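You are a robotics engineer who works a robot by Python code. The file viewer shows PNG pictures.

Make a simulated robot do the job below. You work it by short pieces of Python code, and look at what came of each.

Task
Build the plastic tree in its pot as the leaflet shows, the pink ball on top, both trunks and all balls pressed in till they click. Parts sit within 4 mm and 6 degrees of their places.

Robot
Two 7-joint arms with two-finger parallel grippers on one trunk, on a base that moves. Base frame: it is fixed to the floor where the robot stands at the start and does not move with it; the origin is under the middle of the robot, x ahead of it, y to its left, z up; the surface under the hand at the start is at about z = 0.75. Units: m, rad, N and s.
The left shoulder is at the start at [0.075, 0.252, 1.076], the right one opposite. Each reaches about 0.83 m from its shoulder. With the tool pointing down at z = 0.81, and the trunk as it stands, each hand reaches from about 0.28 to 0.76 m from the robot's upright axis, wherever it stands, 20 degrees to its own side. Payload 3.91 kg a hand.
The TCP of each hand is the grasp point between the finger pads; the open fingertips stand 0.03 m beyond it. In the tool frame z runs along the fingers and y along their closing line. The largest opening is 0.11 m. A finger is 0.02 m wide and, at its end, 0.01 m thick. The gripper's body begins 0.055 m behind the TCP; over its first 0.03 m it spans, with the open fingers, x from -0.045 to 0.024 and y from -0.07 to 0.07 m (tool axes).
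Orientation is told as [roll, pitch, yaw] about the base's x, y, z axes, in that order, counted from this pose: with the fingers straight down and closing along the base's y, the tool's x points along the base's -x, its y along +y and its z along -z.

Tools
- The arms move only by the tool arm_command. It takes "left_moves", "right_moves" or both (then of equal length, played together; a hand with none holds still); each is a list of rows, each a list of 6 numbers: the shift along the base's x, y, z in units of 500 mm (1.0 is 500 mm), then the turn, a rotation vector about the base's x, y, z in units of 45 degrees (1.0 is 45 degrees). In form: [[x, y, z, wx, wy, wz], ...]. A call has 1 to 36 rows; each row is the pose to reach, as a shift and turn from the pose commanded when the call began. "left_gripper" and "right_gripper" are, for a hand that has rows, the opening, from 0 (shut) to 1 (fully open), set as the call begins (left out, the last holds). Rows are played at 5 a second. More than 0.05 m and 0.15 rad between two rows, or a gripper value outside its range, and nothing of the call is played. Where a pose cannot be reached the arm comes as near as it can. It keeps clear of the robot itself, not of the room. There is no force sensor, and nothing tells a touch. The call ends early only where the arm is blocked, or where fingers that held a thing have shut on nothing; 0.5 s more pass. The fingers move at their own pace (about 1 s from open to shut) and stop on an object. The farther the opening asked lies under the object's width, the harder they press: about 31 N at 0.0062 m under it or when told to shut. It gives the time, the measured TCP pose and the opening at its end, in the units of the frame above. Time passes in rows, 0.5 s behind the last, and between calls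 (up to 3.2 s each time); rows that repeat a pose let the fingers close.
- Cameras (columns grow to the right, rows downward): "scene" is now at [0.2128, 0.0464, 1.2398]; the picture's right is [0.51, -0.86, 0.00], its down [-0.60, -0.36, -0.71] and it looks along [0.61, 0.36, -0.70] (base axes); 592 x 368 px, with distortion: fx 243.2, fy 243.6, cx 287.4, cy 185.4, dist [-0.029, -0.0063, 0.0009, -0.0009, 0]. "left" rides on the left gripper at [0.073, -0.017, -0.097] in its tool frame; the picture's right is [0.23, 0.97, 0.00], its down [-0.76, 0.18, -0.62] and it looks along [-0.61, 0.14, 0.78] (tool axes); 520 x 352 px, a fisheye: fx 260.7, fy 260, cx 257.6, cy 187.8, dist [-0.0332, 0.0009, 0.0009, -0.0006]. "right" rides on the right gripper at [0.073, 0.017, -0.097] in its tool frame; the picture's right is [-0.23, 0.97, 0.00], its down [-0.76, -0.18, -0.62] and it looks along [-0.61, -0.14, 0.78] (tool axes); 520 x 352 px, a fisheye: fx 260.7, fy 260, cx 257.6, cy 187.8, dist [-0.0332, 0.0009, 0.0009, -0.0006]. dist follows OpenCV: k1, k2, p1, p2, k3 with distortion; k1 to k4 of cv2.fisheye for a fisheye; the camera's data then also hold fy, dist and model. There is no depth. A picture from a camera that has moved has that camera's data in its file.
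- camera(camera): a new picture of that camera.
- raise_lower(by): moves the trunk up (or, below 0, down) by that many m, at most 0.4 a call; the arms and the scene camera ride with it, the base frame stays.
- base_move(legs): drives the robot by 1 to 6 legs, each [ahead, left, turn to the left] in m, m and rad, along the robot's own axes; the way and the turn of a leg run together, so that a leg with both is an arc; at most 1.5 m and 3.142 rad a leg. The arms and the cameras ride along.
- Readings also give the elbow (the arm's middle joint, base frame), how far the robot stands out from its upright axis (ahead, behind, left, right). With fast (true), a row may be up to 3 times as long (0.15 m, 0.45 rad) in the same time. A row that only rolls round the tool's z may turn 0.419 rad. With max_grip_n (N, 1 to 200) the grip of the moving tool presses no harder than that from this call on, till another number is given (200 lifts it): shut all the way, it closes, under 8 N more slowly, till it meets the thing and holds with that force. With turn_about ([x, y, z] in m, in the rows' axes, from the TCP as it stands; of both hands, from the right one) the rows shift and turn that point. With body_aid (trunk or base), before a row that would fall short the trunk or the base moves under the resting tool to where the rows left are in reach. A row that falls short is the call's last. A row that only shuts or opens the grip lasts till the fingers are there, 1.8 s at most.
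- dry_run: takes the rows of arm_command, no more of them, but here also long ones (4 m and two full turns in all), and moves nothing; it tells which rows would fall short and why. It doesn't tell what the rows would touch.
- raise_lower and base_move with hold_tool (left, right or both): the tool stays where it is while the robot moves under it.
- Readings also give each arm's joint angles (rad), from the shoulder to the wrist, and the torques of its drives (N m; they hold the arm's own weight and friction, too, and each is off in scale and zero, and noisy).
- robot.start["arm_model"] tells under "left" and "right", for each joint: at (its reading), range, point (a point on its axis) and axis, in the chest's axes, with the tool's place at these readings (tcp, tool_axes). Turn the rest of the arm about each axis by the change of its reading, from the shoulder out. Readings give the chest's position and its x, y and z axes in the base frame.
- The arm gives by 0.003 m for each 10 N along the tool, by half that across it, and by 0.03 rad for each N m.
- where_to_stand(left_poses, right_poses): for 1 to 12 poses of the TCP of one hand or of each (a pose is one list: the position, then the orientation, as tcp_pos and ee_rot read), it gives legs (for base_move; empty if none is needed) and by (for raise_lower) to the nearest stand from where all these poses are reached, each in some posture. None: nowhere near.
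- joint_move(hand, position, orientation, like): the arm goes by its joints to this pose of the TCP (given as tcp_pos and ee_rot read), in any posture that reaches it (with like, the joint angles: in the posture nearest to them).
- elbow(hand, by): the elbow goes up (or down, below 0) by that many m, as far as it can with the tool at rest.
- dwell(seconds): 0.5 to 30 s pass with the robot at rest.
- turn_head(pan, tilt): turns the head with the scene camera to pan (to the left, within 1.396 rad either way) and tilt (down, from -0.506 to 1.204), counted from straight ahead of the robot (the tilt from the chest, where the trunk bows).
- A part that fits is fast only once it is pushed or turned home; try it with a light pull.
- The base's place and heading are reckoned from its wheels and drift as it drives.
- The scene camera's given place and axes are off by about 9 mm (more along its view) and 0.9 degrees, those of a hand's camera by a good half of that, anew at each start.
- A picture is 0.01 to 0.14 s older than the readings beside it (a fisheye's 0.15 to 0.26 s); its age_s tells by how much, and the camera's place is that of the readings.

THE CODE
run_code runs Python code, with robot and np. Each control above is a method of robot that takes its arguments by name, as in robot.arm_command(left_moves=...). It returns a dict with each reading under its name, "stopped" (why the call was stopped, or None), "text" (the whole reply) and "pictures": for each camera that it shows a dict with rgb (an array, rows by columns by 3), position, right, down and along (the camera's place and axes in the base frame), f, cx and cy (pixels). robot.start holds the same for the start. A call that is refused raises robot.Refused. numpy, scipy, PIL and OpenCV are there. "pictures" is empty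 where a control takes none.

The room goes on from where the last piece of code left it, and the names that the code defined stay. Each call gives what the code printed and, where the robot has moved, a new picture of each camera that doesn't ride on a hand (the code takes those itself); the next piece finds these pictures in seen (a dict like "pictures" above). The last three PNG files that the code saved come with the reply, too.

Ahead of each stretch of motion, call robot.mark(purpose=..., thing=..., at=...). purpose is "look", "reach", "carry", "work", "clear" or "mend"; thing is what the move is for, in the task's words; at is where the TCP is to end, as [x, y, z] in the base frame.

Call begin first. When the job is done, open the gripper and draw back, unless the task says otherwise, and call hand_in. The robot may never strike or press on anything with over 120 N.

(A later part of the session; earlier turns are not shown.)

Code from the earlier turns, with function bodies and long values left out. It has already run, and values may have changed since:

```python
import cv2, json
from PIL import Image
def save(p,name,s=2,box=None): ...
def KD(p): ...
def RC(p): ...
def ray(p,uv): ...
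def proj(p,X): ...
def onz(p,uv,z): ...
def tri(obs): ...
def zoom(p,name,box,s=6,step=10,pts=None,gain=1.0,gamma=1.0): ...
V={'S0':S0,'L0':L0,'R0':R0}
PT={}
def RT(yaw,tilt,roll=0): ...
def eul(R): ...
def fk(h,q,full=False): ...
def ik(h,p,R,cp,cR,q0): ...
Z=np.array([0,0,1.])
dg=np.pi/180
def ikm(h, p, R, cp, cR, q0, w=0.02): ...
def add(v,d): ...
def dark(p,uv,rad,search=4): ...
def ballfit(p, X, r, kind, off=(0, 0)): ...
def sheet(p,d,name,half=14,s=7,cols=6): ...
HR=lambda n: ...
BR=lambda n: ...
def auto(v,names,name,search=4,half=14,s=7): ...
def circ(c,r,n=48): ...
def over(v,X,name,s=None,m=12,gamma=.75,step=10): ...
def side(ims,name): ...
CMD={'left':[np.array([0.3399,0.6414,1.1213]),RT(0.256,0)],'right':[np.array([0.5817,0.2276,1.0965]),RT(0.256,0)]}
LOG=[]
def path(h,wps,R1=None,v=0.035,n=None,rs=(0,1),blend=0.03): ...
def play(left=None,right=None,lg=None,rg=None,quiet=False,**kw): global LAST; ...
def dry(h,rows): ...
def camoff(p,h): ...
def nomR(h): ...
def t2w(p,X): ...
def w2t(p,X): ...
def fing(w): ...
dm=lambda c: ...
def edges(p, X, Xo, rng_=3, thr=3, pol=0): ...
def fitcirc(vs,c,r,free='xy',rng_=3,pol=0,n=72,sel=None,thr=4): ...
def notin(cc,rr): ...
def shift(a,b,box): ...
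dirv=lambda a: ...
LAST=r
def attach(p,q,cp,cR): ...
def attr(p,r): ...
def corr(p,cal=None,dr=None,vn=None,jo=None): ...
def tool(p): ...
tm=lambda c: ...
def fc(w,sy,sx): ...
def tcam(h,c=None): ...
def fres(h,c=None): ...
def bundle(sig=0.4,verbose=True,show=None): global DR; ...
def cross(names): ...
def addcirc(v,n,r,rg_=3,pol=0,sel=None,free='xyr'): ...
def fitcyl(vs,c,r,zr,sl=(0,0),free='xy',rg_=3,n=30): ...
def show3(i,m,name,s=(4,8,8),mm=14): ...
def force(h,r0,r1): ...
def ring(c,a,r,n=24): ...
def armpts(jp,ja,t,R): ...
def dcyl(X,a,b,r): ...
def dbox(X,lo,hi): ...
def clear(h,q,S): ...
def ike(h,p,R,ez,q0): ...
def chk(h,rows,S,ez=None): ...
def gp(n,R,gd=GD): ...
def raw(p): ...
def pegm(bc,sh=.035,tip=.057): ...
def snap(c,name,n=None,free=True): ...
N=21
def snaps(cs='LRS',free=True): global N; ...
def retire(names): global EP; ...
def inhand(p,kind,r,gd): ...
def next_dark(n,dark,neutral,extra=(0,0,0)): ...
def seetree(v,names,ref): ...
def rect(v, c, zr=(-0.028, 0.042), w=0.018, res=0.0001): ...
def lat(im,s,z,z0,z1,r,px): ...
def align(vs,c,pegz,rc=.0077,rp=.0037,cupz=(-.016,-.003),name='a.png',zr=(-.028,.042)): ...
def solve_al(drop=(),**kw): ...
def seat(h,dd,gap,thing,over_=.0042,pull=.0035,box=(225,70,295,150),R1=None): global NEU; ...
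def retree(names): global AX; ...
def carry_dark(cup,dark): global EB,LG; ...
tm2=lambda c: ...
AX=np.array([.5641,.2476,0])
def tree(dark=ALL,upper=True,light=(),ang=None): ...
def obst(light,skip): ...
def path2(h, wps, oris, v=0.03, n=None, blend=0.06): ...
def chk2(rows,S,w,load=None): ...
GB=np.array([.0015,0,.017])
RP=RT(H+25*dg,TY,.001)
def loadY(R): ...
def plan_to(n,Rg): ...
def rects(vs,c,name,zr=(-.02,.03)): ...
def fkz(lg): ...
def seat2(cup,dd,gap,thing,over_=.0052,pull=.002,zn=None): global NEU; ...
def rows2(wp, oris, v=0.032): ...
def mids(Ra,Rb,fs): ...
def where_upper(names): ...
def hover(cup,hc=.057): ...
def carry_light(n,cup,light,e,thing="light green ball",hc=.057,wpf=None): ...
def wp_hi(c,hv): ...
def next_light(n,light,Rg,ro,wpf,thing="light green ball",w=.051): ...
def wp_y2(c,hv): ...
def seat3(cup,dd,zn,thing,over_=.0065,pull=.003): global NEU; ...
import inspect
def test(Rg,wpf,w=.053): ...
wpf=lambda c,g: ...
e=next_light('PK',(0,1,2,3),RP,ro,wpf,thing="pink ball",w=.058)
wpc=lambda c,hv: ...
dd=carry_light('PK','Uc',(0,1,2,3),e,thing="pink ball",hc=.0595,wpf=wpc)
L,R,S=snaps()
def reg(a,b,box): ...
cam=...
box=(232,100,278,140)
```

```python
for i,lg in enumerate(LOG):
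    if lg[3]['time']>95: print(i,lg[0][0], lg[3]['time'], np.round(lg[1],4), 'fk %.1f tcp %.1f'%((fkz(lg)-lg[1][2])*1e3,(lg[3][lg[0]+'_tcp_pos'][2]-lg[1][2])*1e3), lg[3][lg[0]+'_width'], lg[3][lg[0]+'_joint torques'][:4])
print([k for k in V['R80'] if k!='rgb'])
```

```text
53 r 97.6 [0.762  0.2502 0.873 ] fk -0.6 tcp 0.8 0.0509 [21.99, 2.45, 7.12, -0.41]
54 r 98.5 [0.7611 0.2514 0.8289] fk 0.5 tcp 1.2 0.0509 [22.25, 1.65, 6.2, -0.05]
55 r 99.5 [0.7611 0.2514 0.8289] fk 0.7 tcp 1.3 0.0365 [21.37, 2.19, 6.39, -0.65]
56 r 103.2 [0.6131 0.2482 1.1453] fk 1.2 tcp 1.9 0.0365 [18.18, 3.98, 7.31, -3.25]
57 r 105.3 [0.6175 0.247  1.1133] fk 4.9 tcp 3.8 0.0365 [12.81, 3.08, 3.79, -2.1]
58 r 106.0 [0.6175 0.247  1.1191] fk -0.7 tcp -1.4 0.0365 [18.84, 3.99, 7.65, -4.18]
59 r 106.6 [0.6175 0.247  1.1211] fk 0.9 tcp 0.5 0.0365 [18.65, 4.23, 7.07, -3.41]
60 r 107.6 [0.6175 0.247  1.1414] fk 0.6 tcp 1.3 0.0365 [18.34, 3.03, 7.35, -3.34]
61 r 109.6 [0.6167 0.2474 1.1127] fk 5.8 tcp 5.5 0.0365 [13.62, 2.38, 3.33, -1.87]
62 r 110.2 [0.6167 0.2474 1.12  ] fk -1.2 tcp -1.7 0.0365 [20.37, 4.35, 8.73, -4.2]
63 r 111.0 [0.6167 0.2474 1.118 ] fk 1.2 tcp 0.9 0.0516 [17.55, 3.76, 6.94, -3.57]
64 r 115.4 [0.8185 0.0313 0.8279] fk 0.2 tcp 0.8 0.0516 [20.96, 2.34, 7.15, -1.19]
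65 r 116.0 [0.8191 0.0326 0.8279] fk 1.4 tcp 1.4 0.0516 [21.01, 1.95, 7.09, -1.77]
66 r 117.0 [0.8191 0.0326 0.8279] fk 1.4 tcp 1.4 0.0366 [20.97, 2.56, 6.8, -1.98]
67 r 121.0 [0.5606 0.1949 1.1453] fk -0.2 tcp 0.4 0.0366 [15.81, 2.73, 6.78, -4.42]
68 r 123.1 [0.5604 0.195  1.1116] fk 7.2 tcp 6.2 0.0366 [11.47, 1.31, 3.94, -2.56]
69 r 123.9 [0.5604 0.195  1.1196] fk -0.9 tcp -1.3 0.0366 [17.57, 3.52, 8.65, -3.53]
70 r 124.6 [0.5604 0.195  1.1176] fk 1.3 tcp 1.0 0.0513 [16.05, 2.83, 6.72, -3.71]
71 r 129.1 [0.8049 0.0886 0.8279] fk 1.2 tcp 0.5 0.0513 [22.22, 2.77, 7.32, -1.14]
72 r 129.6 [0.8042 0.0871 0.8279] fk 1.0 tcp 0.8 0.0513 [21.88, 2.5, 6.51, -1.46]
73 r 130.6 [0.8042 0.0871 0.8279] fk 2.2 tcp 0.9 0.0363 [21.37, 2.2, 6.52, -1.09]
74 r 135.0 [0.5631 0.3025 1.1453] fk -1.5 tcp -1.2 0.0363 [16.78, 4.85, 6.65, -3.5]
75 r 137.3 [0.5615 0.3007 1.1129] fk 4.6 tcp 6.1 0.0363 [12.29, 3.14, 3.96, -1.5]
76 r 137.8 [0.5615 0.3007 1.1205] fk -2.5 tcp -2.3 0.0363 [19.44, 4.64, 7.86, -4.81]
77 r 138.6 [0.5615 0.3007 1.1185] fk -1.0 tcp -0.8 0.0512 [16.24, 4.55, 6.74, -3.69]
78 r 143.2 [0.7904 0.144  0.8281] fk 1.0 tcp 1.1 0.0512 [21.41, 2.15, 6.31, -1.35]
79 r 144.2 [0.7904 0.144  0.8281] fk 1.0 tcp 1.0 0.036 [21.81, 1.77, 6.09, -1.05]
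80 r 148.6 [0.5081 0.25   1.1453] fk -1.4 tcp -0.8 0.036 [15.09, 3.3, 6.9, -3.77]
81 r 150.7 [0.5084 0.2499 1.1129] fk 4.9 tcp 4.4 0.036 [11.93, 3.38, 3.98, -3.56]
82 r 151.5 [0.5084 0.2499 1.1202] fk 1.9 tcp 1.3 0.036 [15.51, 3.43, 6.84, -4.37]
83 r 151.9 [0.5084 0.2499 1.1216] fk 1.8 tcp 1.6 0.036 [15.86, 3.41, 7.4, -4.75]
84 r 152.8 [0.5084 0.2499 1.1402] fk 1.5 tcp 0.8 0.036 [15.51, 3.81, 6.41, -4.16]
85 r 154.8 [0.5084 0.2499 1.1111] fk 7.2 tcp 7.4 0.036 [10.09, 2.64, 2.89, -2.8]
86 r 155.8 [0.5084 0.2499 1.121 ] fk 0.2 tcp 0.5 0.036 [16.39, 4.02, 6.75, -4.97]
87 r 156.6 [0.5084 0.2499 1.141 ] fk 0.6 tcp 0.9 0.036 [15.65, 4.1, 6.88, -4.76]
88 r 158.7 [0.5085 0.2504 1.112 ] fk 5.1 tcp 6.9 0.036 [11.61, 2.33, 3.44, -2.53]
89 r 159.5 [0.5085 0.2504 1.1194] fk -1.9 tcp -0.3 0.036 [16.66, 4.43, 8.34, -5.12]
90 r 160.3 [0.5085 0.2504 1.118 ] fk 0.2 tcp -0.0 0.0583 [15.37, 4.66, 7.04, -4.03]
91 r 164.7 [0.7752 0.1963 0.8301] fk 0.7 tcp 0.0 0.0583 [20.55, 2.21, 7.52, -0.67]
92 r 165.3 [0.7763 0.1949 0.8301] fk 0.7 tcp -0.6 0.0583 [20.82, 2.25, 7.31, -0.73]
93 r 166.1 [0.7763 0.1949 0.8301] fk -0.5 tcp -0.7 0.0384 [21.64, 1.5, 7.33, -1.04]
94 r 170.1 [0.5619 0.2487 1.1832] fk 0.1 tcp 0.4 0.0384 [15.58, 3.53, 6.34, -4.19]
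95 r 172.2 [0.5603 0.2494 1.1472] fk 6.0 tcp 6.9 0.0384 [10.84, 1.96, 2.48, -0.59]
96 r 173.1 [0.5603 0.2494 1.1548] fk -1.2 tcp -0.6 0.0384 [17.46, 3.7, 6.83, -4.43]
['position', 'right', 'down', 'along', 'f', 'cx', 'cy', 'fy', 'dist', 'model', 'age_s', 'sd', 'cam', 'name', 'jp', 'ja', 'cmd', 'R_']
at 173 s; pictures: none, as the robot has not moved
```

```python
for i,lg in enumerate(LOG):
    if lg[3]['time']<=96: 
        h=lg[0];print(i,h[0], lg[3]['time'], np.round(lg[1],4), 'fk %.1f tcp %.1f'%((fkz(lg)-lg[1][2])*1e3,(lg[3][h+'_tcp_pos'][2]-lg[1][2])*1e3), lg[3][h+'_width'], lg[3][h+'_joint torques'][:4])
print([(k,round(V[k]['cmd'][0][2],4),V[k].get('age_s')) for k in V if k[0]=='R' and 'cmd' in V[k]])
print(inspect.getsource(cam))
```

```text
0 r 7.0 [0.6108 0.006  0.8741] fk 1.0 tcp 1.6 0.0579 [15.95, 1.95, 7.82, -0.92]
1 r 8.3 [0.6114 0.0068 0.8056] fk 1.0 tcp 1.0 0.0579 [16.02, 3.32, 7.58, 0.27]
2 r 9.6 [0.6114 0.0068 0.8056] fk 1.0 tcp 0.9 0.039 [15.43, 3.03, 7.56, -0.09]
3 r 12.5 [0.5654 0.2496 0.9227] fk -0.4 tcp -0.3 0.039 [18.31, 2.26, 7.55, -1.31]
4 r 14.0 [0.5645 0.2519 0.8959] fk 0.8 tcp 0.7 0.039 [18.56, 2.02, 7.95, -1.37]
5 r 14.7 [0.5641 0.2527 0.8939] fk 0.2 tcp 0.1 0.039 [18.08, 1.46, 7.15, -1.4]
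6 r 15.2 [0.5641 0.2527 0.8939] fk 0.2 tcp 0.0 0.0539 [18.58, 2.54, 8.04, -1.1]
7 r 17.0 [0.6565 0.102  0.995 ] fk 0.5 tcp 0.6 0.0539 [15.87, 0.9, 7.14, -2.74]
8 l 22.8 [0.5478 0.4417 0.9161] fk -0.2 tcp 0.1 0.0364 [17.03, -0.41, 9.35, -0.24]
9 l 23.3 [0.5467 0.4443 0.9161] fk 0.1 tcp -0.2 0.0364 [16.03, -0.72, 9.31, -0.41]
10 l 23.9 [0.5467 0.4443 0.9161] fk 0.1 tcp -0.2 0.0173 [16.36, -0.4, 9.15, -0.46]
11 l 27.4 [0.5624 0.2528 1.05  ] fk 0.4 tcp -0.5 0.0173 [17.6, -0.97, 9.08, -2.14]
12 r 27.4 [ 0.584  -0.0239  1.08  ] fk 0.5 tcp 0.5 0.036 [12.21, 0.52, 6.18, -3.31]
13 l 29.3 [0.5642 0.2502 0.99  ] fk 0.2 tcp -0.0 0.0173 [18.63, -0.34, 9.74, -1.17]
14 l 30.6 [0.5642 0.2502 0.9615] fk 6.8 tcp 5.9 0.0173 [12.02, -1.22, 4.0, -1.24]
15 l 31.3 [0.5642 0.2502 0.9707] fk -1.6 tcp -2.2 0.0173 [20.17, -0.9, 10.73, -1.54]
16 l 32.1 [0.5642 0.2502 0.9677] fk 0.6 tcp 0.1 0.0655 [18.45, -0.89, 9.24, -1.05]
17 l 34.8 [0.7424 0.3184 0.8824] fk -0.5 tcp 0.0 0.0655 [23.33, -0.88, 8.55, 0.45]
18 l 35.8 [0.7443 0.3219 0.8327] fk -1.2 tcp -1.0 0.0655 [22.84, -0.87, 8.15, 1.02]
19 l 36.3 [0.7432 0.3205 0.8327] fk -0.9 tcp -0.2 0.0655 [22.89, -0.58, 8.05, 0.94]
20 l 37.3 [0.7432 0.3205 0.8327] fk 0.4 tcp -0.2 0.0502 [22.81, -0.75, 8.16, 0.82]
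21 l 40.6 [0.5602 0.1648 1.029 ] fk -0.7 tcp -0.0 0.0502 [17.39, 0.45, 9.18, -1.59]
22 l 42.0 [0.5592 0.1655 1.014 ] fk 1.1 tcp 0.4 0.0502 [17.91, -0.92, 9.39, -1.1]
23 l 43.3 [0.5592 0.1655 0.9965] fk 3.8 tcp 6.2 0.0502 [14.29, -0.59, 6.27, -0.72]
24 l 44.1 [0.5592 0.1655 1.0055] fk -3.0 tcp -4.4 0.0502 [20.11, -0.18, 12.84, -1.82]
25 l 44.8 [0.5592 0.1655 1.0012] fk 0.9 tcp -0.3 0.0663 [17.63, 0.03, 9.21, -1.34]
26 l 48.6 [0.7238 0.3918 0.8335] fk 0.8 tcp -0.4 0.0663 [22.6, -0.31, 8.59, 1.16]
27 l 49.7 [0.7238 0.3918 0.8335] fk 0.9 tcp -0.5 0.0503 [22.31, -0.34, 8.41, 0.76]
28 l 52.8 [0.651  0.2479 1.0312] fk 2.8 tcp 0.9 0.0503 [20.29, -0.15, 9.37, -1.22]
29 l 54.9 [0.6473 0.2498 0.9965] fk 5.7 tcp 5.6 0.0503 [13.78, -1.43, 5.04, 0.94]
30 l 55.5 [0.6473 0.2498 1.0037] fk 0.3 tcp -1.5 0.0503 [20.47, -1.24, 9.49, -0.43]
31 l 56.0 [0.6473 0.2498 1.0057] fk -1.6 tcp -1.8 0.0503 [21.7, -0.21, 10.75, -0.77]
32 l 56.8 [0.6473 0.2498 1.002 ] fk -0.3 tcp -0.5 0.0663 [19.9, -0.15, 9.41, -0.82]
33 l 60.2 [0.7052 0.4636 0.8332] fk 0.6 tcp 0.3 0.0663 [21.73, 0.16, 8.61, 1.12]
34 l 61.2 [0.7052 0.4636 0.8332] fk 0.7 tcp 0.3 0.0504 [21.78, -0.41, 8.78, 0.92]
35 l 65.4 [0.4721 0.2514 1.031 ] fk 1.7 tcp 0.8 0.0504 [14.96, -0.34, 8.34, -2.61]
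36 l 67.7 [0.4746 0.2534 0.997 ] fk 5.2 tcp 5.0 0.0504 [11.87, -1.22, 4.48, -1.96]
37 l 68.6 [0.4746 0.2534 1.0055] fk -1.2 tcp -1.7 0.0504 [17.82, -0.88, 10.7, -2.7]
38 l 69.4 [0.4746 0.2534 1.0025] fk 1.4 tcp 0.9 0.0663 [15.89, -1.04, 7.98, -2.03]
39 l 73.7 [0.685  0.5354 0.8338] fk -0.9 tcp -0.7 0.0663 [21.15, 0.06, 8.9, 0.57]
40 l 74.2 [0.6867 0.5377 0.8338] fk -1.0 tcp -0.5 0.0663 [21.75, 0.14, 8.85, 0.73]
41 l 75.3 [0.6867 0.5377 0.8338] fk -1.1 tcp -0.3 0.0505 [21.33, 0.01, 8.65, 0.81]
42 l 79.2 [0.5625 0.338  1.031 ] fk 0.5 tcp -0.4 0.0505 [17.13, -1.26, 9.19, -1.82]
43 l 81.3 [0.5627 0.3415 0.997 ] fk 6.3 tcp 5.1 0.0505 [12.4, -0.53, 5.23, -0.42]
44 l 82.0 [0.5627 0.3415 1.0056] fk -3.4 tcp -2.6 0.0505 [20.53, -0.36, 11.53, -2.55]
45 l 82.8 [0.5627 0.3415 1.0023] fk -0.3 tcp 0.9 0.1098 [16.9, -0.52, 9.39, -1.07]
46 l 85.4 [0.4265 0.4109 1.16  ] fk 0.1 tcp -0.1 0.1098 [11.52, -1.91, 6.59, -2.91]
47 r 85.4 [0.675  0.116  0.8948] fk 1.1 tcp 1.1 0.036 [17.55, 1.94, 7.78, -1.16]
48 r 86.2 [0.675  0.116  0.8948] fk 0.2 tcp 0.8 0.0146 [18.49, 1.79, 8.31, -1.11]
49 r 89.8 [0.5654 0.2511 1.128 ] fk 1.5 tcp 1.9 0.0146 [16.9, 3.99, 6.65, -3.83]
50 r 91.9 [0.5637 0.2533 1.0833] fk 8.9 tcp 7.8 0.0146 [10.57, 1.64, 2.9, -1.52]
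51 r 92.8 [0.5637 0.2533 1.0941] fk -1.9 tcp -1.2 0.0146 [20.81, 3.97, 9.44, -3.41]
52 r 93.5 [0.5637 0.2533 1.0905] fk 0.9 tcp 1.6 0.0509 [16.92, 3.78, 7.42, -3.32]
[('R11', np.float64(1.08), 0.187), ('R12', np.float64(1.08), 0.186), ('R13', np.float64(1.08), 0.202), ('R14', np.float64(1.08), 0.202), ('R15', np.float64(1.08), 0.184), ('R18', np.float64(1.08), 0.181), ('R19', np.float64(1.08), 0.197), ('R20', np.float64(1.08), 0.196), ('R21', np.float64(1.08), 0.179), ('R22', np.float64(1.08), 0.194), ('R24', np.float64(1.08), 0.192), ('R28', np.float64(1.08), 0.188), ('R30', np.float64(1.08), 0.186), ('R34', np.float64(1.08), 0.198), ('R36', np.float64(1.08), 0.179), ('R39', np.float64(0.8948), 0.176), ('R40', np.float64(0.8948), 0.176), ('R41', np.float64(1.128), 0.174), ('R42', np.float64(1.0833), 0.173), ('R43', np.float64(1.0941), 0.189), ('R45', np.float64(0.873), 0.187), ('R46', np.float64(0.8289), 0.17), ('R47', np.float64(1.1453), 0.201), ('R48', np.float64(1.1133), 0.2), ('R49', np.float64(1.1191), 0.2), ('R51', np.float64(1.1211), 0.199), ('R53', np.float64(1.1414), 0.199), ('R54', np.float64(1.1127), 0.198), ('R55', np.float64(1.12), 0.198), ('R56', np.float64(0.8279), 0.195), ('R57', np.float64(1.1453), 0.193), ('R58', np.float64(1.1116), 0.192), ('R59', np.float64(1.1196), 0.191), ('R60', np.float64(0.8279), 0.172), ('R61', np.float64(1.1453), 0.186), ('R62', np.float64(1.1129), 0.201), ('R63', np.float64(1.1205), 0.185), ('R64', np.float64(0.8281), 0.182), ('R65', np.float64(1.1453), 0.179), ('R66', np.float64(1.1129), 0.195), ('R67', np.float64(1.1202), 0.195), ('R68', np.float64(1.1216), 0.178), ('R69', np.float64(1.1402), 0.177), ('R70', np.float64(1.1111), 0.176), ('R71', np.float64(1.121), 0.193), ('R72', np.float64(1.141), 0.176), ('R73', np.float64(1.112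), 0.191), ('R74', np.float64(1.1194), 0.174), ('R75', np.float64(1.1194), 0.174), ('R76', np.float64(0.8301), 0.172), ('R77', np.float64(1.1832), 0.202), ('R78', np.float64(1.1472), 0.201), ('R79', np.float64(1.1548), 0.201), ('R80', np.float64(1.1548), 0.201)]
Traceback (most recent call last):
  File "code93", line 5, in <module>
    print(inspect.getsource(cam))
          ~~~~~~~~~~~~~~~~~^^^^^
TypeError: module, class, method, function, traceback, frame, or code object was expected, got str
at 173 s; pictures: none, as the robot has not moved
```

```python
import linecache,ast
src=None
for k in sorted([k for k in linecache.cache if k.startswith('code')],key=lambda s:int(s[4:])):
    t=''.join(linecache.cache[k][2])
    if 'def cam(' in t and 'linecache' not in t:
        for nd in ast.parse(t).body:
            if isinstance(nd,ast.FunctionDef) and nd.name=='cam': src=ast.get_source_segment(t,nd)
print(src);exec(src)
box=(232,88,278,134)
rows_=[]
for grp in (['R48','R49','R51','R54','R55'],['R58','R59','R62','R63','R75'],['R66','R67','R68','R70','R71']):
    ims=[]
    for k in grp:
        im=np.ascontiguousarray(zoom(V[k],None,box,6,10,gamma=.6));cv2.putText(im,k,(100,30),0,.7,(255,0,0),2);ims.append(im)
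    rows_.append(np.hstack(ims))
Image.fromarray(np.vstack(rows_)).save('a.png')
for i0,i1 in ((13,15),(22,24),(28,30),(28,31),(35,37),(42,44),(49,51),(56,58),(56,59),(60,62),(67,69),(74,76),(80,82),(84,86),(87,89),(94,96)):
    h=LOG[i1][0];print(i1,h,'F vs hover',force(h,LOG[i0][3],LOG[i1][3]),'F vs next',force(h,LOG[i1+1][3],LOG[i1][3]) if i1<96 else '', 'dt',round(LOG[i1][3]['time']-LOG[i1-1][3]['time'],2))
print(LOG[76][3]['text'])
```

```text
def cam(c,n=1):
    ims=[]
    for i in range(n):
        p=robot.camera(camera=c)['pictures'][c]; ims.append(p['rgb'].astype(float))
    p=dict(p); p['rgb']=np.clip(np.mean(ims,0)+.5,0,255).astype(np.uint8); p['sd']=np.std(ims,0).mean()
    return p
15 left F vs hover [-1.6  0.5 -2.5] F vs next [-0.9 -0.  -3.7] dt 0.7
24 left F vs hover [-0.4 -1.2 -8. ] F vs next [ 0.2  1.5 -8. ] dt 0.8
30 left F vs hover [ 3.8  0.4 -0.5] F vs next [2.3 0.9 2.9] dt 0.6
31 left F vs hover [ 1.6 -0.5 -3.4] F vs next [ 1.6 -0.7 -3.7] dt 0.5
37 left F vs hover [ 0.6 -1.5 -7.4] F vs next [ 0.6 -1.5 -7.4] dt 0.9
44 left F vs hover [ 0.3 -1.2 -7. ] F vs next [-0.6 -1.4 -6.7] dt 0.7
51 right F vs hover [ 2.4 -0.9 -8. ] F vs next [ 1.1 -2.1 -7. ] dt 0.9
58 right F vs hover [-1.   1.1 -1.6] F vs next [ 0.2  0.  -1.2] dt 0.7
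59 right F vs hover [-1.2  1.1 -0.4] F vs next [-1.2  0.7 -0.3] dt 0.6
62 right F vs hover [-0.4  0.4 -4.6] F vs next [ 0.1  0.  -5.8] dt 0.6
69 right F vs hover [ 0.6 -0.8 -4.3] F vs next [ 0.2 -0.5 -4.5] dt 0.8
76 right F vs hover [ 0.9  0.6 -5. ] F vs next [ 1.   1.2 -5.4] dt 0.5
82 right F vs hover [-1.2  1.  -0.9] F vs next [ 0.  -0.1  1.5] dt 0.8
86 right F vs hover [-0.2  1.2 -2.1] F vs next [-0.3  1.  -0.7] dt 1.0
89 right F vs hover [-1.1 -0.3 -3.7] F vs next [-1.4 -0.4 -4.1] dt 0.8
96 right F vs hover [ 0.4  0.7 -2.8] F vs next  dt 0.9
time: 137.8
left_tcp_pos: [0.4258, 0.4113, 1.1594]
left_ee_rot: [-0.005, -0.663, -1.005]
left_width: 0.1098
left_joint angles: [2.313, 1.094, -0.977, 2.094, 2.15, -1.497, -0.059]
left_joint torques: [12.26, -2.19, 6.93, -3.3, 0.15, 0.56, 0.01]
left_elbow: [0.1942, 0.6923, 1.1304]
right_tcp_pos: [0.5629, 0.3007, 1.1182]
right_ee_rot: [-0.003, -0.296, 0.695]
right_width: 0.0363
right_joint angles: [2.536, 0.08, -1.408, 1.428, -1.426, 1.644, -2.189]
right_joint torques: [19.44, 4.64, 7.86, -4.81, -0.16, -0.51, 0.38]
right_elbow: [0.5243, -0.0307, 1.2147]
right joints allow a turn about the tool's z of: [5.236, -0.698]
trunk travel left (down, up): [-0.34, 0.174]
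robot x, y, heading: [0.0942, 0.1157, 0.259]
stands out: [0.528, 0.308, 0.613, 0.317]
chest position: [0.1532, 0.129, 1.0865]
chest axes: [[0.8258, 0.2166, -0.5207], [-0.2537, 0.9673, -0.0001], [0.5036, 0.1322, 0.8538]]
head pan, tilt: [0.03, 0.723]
at 173 s; pictures: a.png
```

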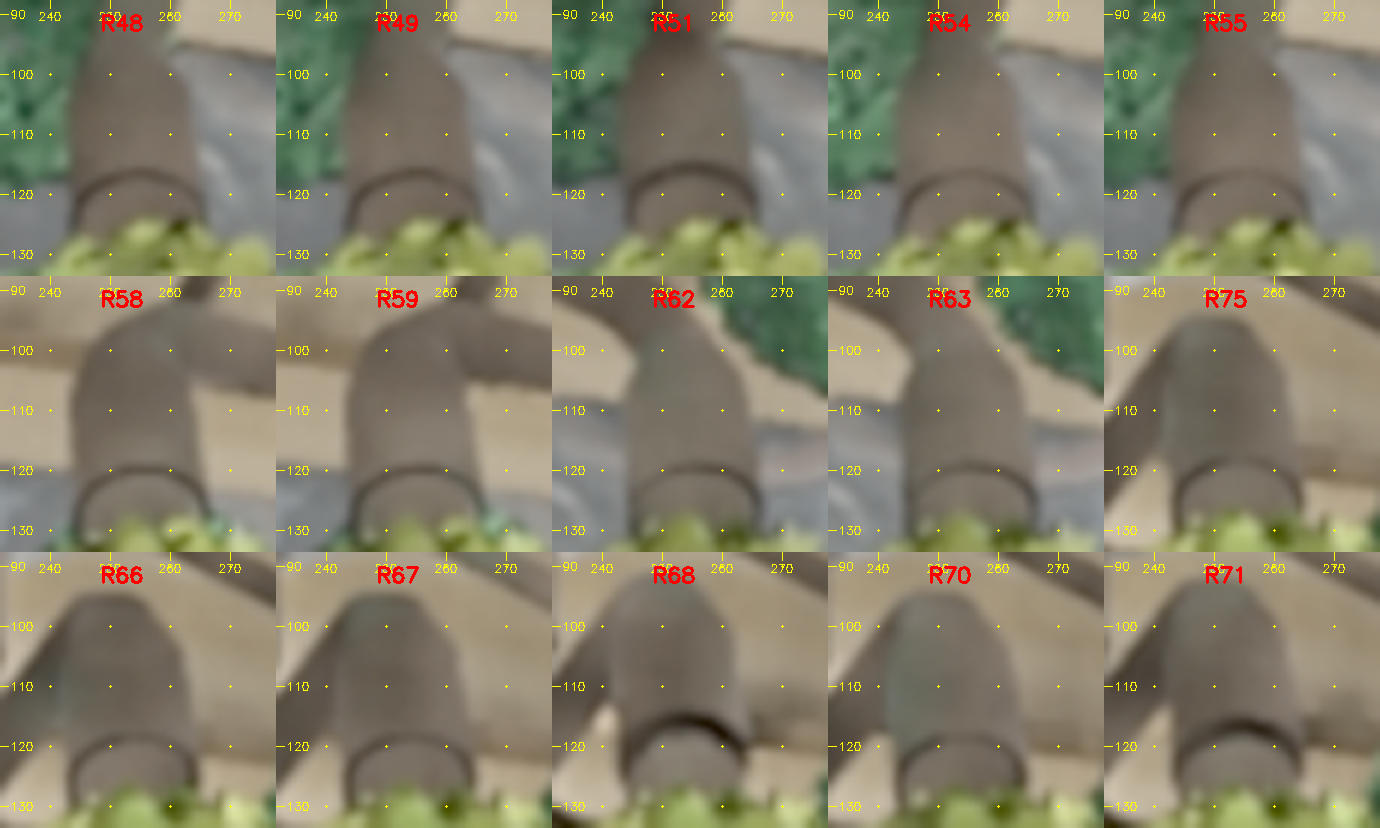

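```python
for a,b in (('R66','R67'),('R66','R68'),('R70','R71'),('R73','R75'),('R48','R49'),('R48','R51'),('R54','R55')):
    cup='U2' if a>'R6' else 'U0'
    out=[]
    for X,m in ((PT[cup]-.024*Z,12),(AX+1.03*Z,14),(PT['Uc'],14)):
        uv=proj(corr(V[a]),np.array([X,X+.001*Z])).reshape(-1,2);u,v=uv[0].round().astype(int);g_=uv[1]-uv[0]
        try:s_,cc=reg(a,b,(u-m,max(0,v-m),u+m,v+m));out.append((round(float(-s_@g_/(g_@g_)),2),cc))
        except Exception as ex:out.append(None)
    print(a,b,'hand rose against tree, mm',out)
rects(['S70','S71','S66','S67'],PT['U2'],'a.png')
ims=[]
for v in ('S76','L76','R77'):
    row=[]
    for k in range(4):
        rects([v],PT['U%d'%k],'c.png');row.append(np.array(Image.open('c.png'))[100:400])
    ims.append(np.hstack(row))
Image.fromarray(np.vstack(ims)).save('c.png')
print({k:np.round(v,4) for k,v in PT.items() if k[0] in 'DU'})
```

```text
R66 R67 hand rose against tree, mm [(-0.19, 0.988), (-0.12, 0.983), (-0.24, 0.971)]
R66 R68 hand rose against tree, mm [(2.52, 0.958), (3.11, 0.848), (0.45, 0.92)]
R70 R71 hand rose against tree, mm [(1.87, 0.968), (1.8, 0.865), (0.24, 0.939)]
R73 R75 hand rose against tree, mm [(-0.12, 0.985), (0.19, 0.95), (-0.27, 0.937)]
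R48 R49 hand rose against tree, mm [(1.29, 0.942), (0.53, 0.896), (-0.01, 0.98)]
R48 R51 hand rose against tree, mm [(4.7, 0.778), (1.87, 0.86), (1.57, 0.911)]
R54 R55 hand rose against tree, mm [(0.38, 0.969), (0.56, 0.839), (-0.35, 0.968)]
{'D1': array([0.6886, 0.5296, 0.821 ]), 'D2': array([0.7087, 0.4594, 0.8194]), 'D3': array([0.7268, 0.3877, 0.8202]), 'D4': array([0.746 , 0.3164, 0.8195]), 'Da0': array([0.6517, 0.2464, 0.9883]), 'Da1': array([0.5662, 0.3362, 0.9887]), 'Da2': array([0.4765, 0.2502, 0.9888]), 'Da3': array([0.5621, 0.1602, 0.9884]), 'Uc': array([0.563 , 0.2472, 1.107 ]), 'Ua': array([0.5632, 0.1958, 1.0723]), 'Ub': array([0.6193, 0.2486, 1.071 ]), 'Ud': array([0.5113, 0.2511, 1.0711]), 'Ue': array([0.5657, 0.3032, 1.0721]), 'U0': array([0.6168, 0.246 , 1.0716]), 'U1': array([0.5642, 0.301 , 1.0716]), 'U2': array([0.5092, 0.2484, 1.0716]), 'U3': array([0.5618, 0.1934, 1.0716])}
at 173 s; pictures: a.png, c.png
```

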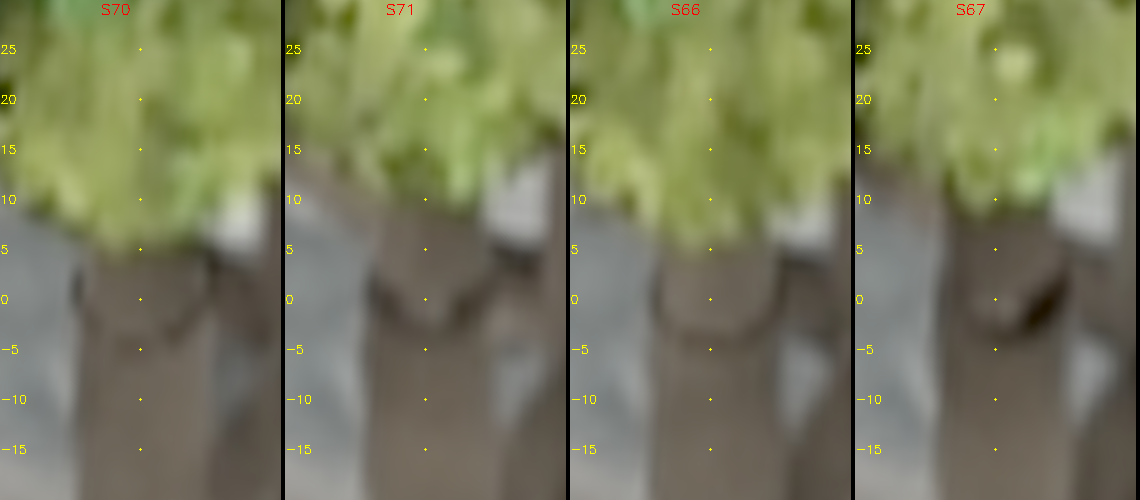

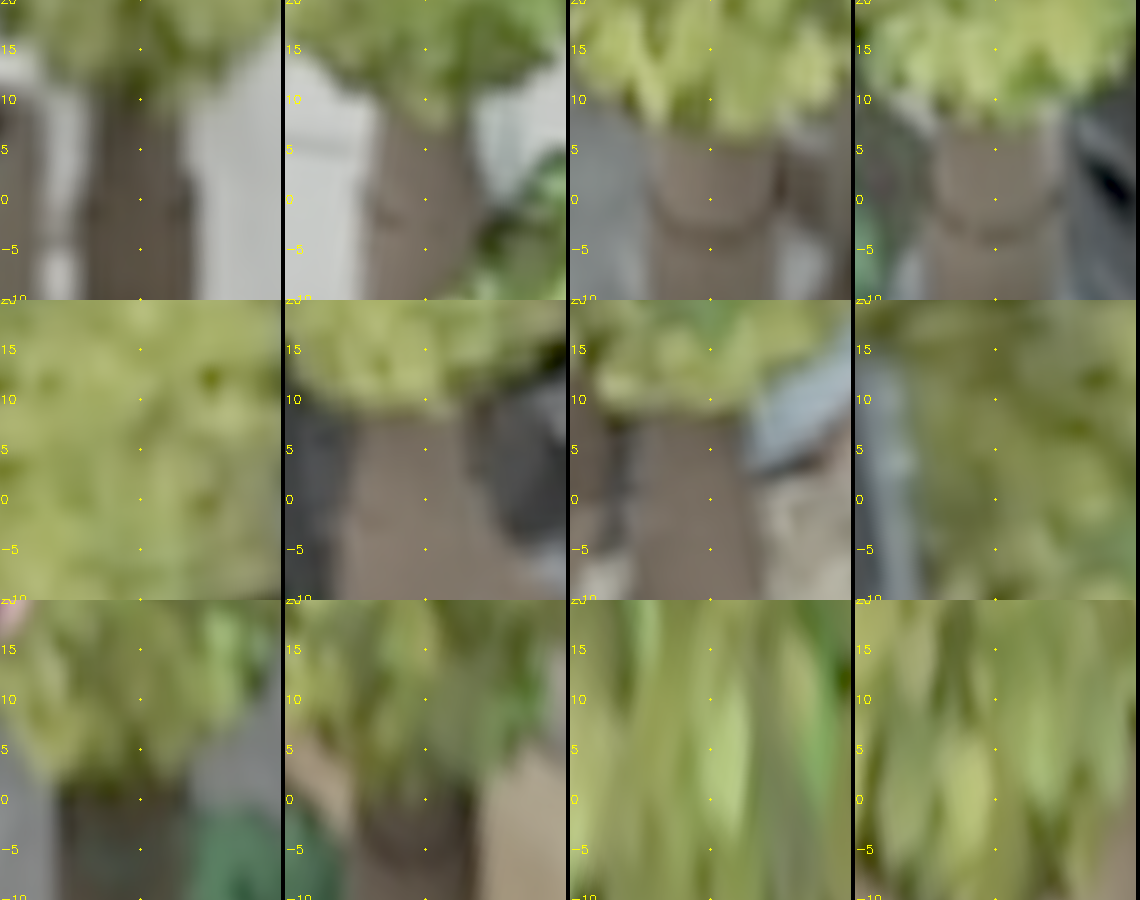

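```python
PT['PKt']=PT['Uc']+.031*Z
for k in range(4):PT['Yt%d'%k]=PT['U%d'%k]+.029*Z
def full(skip=None):
    return np.vstack([tree(dark=[k for k in range(4) if 'Da%d'%k!=skip],light=[k for k in range(4) if 'Yt%d'%k!=skip])]+([[*PT['PKt'],.021]] if skip!='PKt' else []))
obs={}
for v in ('S76','L76','R77','R80','S80'):
    print(v)
    try:o=auto(v,['Yt0','Yt1','Yt2','Yt3','Da3']+(['PKt'] if v.endswith('80') else []),None)
    except Exception as ex:print(ex);continue
    obs[v]=o
    for n in o:print('   ',n,np.round((onz(corr(V[v]),o[n],PT[n][2])-PT[n])*1e3,1))
print('cmd+GB - ball: pink',np.r_[CMD['right'][0][:2],NEU]+RP@GB-PT['PKt'],'U0',LOG[63][1]+RP@GB-PT['Yt0'],'U2',LOG[90][1]+RP@GB-PT['Yt2'],'U3',LOG[70][1]+RP@GB-PT['Yt3'],'U1',LOG[77][1]+RP@GB-PT['Yt1'])
c=CMD['right'][0].copy()
for yaw,tl in ((0,0),(5,5),(15,0),(15,5),(25,0),(39.7,0),(39.7,5),(20,-5)):
    Rg=RT(yaw*dg,tl*dg) if not callable(dg) else RT(dg(yaw),dg(tl));g=PT['Yt0']-Rg@GB+[.0016,.0038,0]
    wp=[c+.05*Z,np.r_[g[:2],c[2]+.045],g];oris=mids(RP,Rg,(0,1,1))
    print(yaw,tl);chk2(path2('right',wp,oris,n=40)[10:],full('Yt0'),.056);dry('right',rows2(wp,oris))
```

```text
S76
Yt0 [287.6 117.4] [ 0.1 -1.3] r 0.018 72
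Yt1 [234.3 130.6] [-0.3 -1.3] r 0.0181 72
Yt2 [259.2 161.6] [ 0.3 -1.3] r 0.0194 71
Yt3 [319.4 143.5] [ 0.3 -0.8] r 0.0191 71
Da3 [335.4 214.5] [-0.  -0.3] r 0.0255 72
    Yt0 [3.8 0.9 0. ]
    Yt1 [2.9 1.7 0. ]
    Yt2 [2.2 0.5 0. ]
    Yt3 [ 1.9 -0.1  0. ]
    Da3 [0.5 0.1 0. ]
L76
Yt0 [282.3 197. ] [0.2 1.6] r 0.0198 52
Yt1 [288.7 180.8] [ 1.7 -0.1] r 0.019 60
Yt2 [224.9 172.1] [1.  0.2] r 0.0188 57
Yt3 [232.2 188.3] [1.1 0.4] r 0.019 52
Da3 [231.9 126.9] [ 0.  -0.3] r 0.0252 52
    Yt0 [ 7.8 -6.7  0. ]
    Yt1 [0.3 2.4 0. ]
    Yt2 [1.  0.7 0. ]
    Yt3 [2.  0.1 0. ]
    Da3 [-0.6  0.9  0. ]
R77
Yt0 [223.4 142.5] [3.3 2.1] r 0.0194 32
Yt1 [313.  118.8] [1.7 2.3] r 0.0189 59
Yt2 [292.6  31.3] [2.1 3.1] r 0.0189 55
Yt3 [179.3  67.8] [2.4 2.8] r 0.0191 61
Da3 [169.   11.1] [1.3 0.7] r 0.0249 58
    Yt0 [1.3 3.4 0. ]
    Yt1 [1.3 2.6 0. ]
    Yt2 [1.3 2.2 0. ]
    Yt3 [1.6 2.2 0. ]
    Da3 [0.4 1.6 0. ]
R80
Yt1 [318.8 147.1] [0.9 4. ] r 0.0197 61
Yt2 [300.3  52. ] [2.8 4.7] r 0.0191 63
Yt3 [169.3  95. ] [2.9 5. ] r 0.019 61
Da3 [161.1  20.3] [2.  0.5] r 0.0255 72
PKt [255.5 164.1] [1.6 2.2] r 0.0201 72
    Yt1 [3.1 3.2 0. ]
    Yt2 [1.7 2.8 0. ]
    Yt3 [2.9 2.6 0. ]
    Da3 [0.1 2.  0. ]
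    PKt [1.3 1.6 0. ]
S80
Yt0 [287.1 117.3] [-0.4 -1.5] r 0.0182 31
Yt1 [234.  130.9] [-0.6 -1.2] r 0.0179 72
Yt2 [259.1 161.8] [ 0.2 -1.3] r 0.0194 72
Yt3 [318.9 143. ] [-0.  -1.5] r 0.0185 72
Da3 [335.1 214.8] [-0.2 -0.1] r 0.0253 72
PKt [275.1 108.6] [1.1 0.2] r 0.0195 72
    Yt0 [4.5 1.8 0. ]
    Yt1 [2.6 2.  0. ]
    Yt2 [2.2 0.6 0. ]
    Yt3 [3.3 0.6 0. ]
    Da3 [0.1 0.2 0. ]
    PKt [-0.2 -1.4  0. ]
cmd+GB - ball: pink [ 0.      0.0045 -0.0013] U0 [0.0026 0.0037 0.0007] U2 [0.002  0.0042 0.0007] U3 [0.0014 0.0039 0.0003] U1 [-0.      0.002   0.0012]
0 0
clearance mm {'body': (27, 28), 'flange': (66, 28), 'j6': (118, 28), 'fore': (83, 28), 'elb': (135, 27), 'cam': (47, 29), 'fing': (12, 0), 'ik': (0, 0)} elbow [ 0.523  -0.0314  1.2245] [ 2.58  0.08 -1.56  1.11 -1.17  1.81 -1.81] -2.27
every row is in reach
5 5
clearance mm {'body': (21, 28), 'flange': (60, 29), 'j6': (112, 29), 'fore': (81, 29), 'elb': (140, 29), 'cam': (43, 29), 'fing': (12, 0), 'ik': (0, 0)} elbow [ 0.5235 -0.0396  1.2277] [ 2.59  0.1  -1.56  1.19 -1.24  1.77 -1.85] -2.27
every row is in reach
15 0
clearance mm {'body': (25, 29), 'flange': (66, 28), 'j6': (118, 28), 'fore': (83, 28), 'elb': (136, 27), 'cam': (46, 29), 'fing': (12, 0), 'ik': (0, 0)} elbow [ 0.5217 -0.0313  1.227 ] [ 2.59  0.08 -1.58  1.1  -1.16  1.8  -2.08] -2.27
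every row is in reach
15 5
clearance mm {'body': (19, 29), 'flange': (60, 29), 'j6': (112, 29), 'fore': (82, 28), 'elb': (140, 29), 'cam': (43, 29), 'fing': (12, 0), 'ik': (0, 0)} elbow [ 0.5257 -0.0421  1.2246] [ 2.57  0.11 -1.54  1.2  -1.25  1.77 -2.02] -2.27
every row is in reach
25 0
clearance mm {'body': (23, 28), 'flange': (66, 28), 'j6': (118, 28), 'fore': (83, 28), 'elb': (135, 29), 'cam': (48, 28), 'fing': (12, 0), 'ik': (0, 0)} elbow [ 0.5219 -0.031   1.2265] [ 2.59  0.08 -1.58  1.1  -1.16  1.8  -2.25] -2.34
every row is in reach
39.7 0
clearance mm {'body': (18, 29), 'flange': (65, 29), 'j6': (118, 28), 'fore': (81, 29), 'elb': (132, 27), 'cam': (52, 28), 'fing': (12, 0), 'ik': (0, 0)} elbow [ 0.5243 -0.03    1.2212] [ 2.56  0.08 -1.54  1.1  -1.19  1.82 -2.5 ] -2.59
every row is in reach
39.7 5
clearance mm {'body': (14, 28), 'flange': (61, 29), 'j6': (113, 29), 'fore': (82, 29), 'elb': (137, 29), 'cam': (50, 29), 'fing': (9, 25), 'ik': (0, 0)} elbow [ 0.5321 -0.0456  1.2129] [ 2.53  0.13 -1.47  1.22 -1.29  1.78 -2.43] -2.52
every row is in reach
20 -5
clearance mm {'body': (30, 28), 'flange': (71, 28), 'j6': (123, 28), 'fore': (85, 29), 'elb': (135, 28), 'cam': (50, 29), 'fing': (12, 0), 'ik': (0, 0)} elbow [ 0.5112 -0.0172  1.2383] [ 2.64  0.03 -1.72  0.99 -1.    1.8  -2.25] -2.36
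every row is in reach
at 173 s; pictures: scene
```

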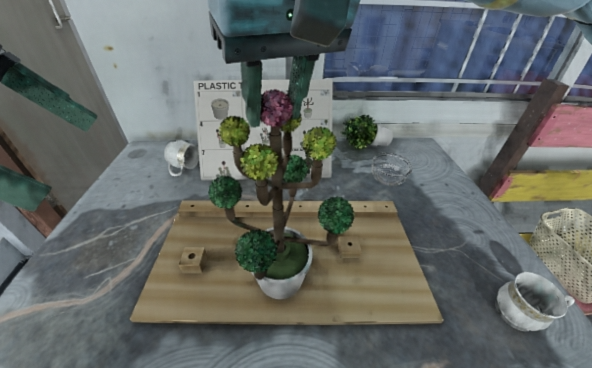

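```python
D_=np.pi/180
Rg=RT(15*D_,5*D_);g=PT['Yt0']-Rg@GB+[.002,.0038,.0005]
c=CMD['right'][0].copy();c[2]=NEU
robot.mark(purpose="clear",thing="pink ball",at=(c+.05*Z).tolist())
play(right=path('right',[c],n=1),rg=.056)
wp=[c+.052*Z,np.r_[g[:2],c[2]+.045],g];oris=mids(RP,Rg,(0,1,1))
b=chk2(path2('right',wp,oris,n=40),full(),.056);rows=rows2(wp,oris,v=.025);t_=dry('right',rows)
assert b['fing']>=4 and b['body']>12 and 'every row' in t_
robot.mark(purpose="reach",thing="light green ball",at=g.tolist())
play(right=rows)
L,R,S=snaps();print(N)
def inhand(v,X,r,kind):
    p=V[v];c_=ballfit(p,X,r,kind);q=corr(p);d_=ray(q,c_);return w2t(p,q['position']+d_*r/np.sin(ballfit.a)),c_
for v in ('R55','R57','R61','R65','R72'):print(v,inhand(v,t2w(V[v],GB),.019,'Y'))
print(R['name'],inhand(R['name'],PT['Yt0'],.019,'Y'))
zoom(R,'a.png',(100,0,400,260),3,20,np.vstack([ballfit.E,proj(corr(R),t2w(R,fing(.056)))]),gamma=.8)
```

```text
173.7 right cmd [0.5603 0.2494 1.1534] err mm [ 1.1 -0.9  1.3] mrad [7. 1. 1.] w 0.0563 q [2.571, 0.216, -1.344, 1.534, -1.368, 1.712, -2.192] tau [17.45, 3.24, 6.95, -3.89, -0.2, -0.33, 0.28] chest [0.1531, 0.1289, 1.087]
clearance mm {'body': (20, 39), 'flange': (61, 38), 'j6': (113, 39), 'fore': (83, 39), 'elb': (143, 39), 'cam': (43, 39), 'fing': (6, 0), 'ik': (0, 0)} elbow [ 0.5234 -0.0425  1.2291] [ 2.59  0.11 -1.57  1.2  -1.23  1.75 -2.03] -2.28
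every row is in reach
176.1 right cmd [0.6188 0.2498 1.1182] err mm [ 1.1 -1.   0.3] mrad [1. 1. 2.] w 0.0563 q [2.534, 0.112, -1.468, 1.197, -1.311, 1.812, -2.012] tau [18.86, 4.4, 6.13, -3.1, -0.08, -0.38, 0.33] chest [0.153, 0.1287, 1.0853]
81
R55 (array([ 0.004 , -0.0009,  0.0154]), array([254.4493, 161.4492]))
R57 (array([-0.0008, -0.0001,  0.0192]), array([258.1233, 164.7791]))
R61 (array([-0.0016, -0.0005,  0.0214]), array([257.8045, 163.9669]))
R65 (array([-0.    , -0.0004,  0.02  ]), array([257.2801, 162.8417]))
R72 (array([ 0.0002, -0.0007,  0.0198]), array([256.619 , 162.8694]))
R81 (array([-0.0045, -0.0006,  0.0251]), array([258.8609, 164.6495]))
at 176 s; pictures: scene, a.png
```

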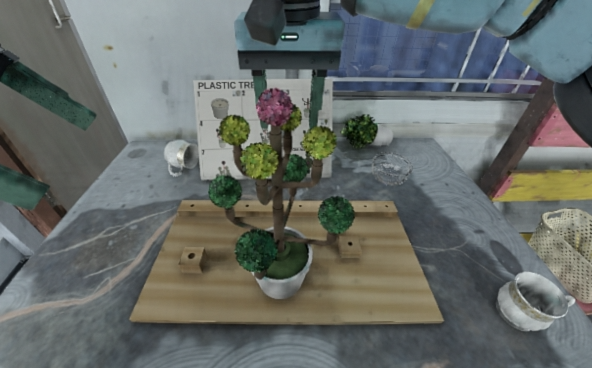

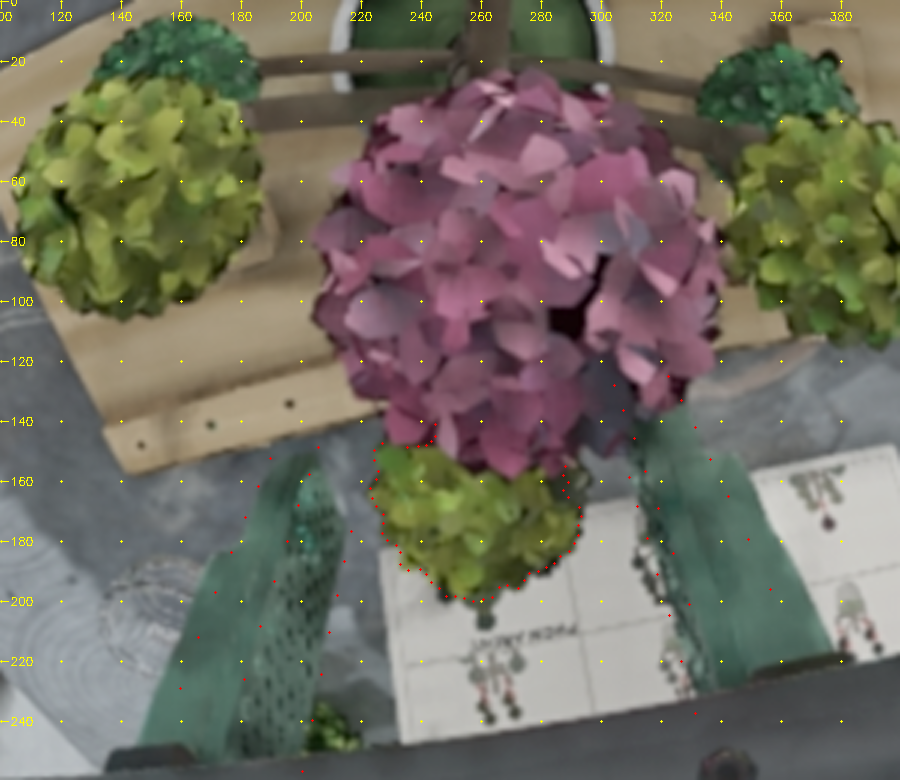

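```python
def rose(a,b,pts):
    out=[]
    for X,m in pts:
        uv=proj(corr(V[a]),np.array([X,X+.001*Z])).reshape(-1,2);u,v=uv[0].round().astype(int);g_=uv[1]-uv[0]
        try:s_,cc=reg(a,b,(max(0,u-m),max(0,v-m),u+m,v+m));out.append((round(float(-s_@g_/(g_@g_)),2),cc,s_,np.round(g_,2)))
        except Exception as ex:out.append(None)
    print(a,b,'camera rose against tree, mm');[print('  ',o) for o in out]
r0=LAST;c=CMD['right'][0]+.0005*CMD['right'][1][:,1]
robot.mark(purpose="work",thing="light green ball",at=c.tolist())
rw=path('right',[c],n=1);r1=play(right=np.vstack([rw]*4),rg=0)
if r1['right_width']>.039: r1=play(right=np.zeros((1,6)),rg=0)
L1,R1,S1=snaps('LRS',False);print('grip',force('right',r0,r1))
NEU=c[2]
rw=path('right',[c+.0014*Z],n=1);r2=play(right=np.vstack([rw]*4));L2,R2,S2=snaps('LRS',False)
print('pull',force('right',r0,r2),force('right',r1,r2),[round((fkz(l)-l[1][2])*1e3,1) for l in LOG[-3:]],N)
pts=[(PT['PKt'],35),(PT['Yt1'],22),(PT['Yt3'],22),(PT['Yt0'],20)]
rose('R81',R1['name'],pts);rose(R1['name'],R2['name'],pts)
rects(['S81',S1['name'],S2['name']],PT['U0'],'a.png')
side([zoom(R1,None,(180,20,360,220),3,20,gamma=.8),zoom(R2,None,(180,20,360,220),3,20,gamma=.8)],'b.png')
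```

```text
177.7 right cmd [0.6187 0.2502 1.1182] err mm [ 0.3 -1.   1.9] mrad [ 1. -1.  2.] w 0.0367 q [2.536, 0.108, -1.466, 1.194, -1.311, 1.812, -2.012] tau [18.27, 4.44, 6.15, -3.53, -0.12, -0.1, 0.29] chest [0.153, 0.1288, 1.0853]
grip [-0.1  1.3  0.3]
178.6 right cmd [0.6187 0.2502 1.1196] err mm [ 0.4 -1.1  0.5] mrad [1. 1. 0.] w 0.0367 q [2.536, 0.108, -1.466, 1.194, -1.311, 1.813, -2.012] tau [20.88, 5.22, 6.85, -3.94, -0.43, -0.21, 0.28] chest [0.1532, 0.1289, 1.0853]
pull [-1.3  1.2 -4.1] [-1.2 -0.1 -4.4] [np.float64(-0.8), np.float64(0.4), np.float64(-1.0)] 83
R81 R82 camera rose against tree, mm
   (-1.78, 0.867, array([-5.21,  2.9 ]), array([0.17, 1.18]))
   (0.3, 0.82, array([-1.48,  1.37]), array([0.89, 0.68]))
   (-4.83, 0.82, array([-4.89,  1.75]), array([-0.84,  0.61]))
   (-1.78, 0.486, array([-5.53,  2.17]), array([0.03, 1.15]))
R82 R83 camera rose against tree, mm
   (0.16, 0.978, array([ 0.14, -0.21]), array([0.16, 1.16]))
   (-0.1, 0.954, array([0.03, 0.15]), array([0.89, 0.67]))
   (0.01, 0.96, array([-0.09, -0.14]), array([-0.84,  0.6 ]))
   (0.06, 0.992, array([ 0.06, -0.07]), array([0.02, 1.14]))
at 179 s; pictures: scene, a.png, b.png
```

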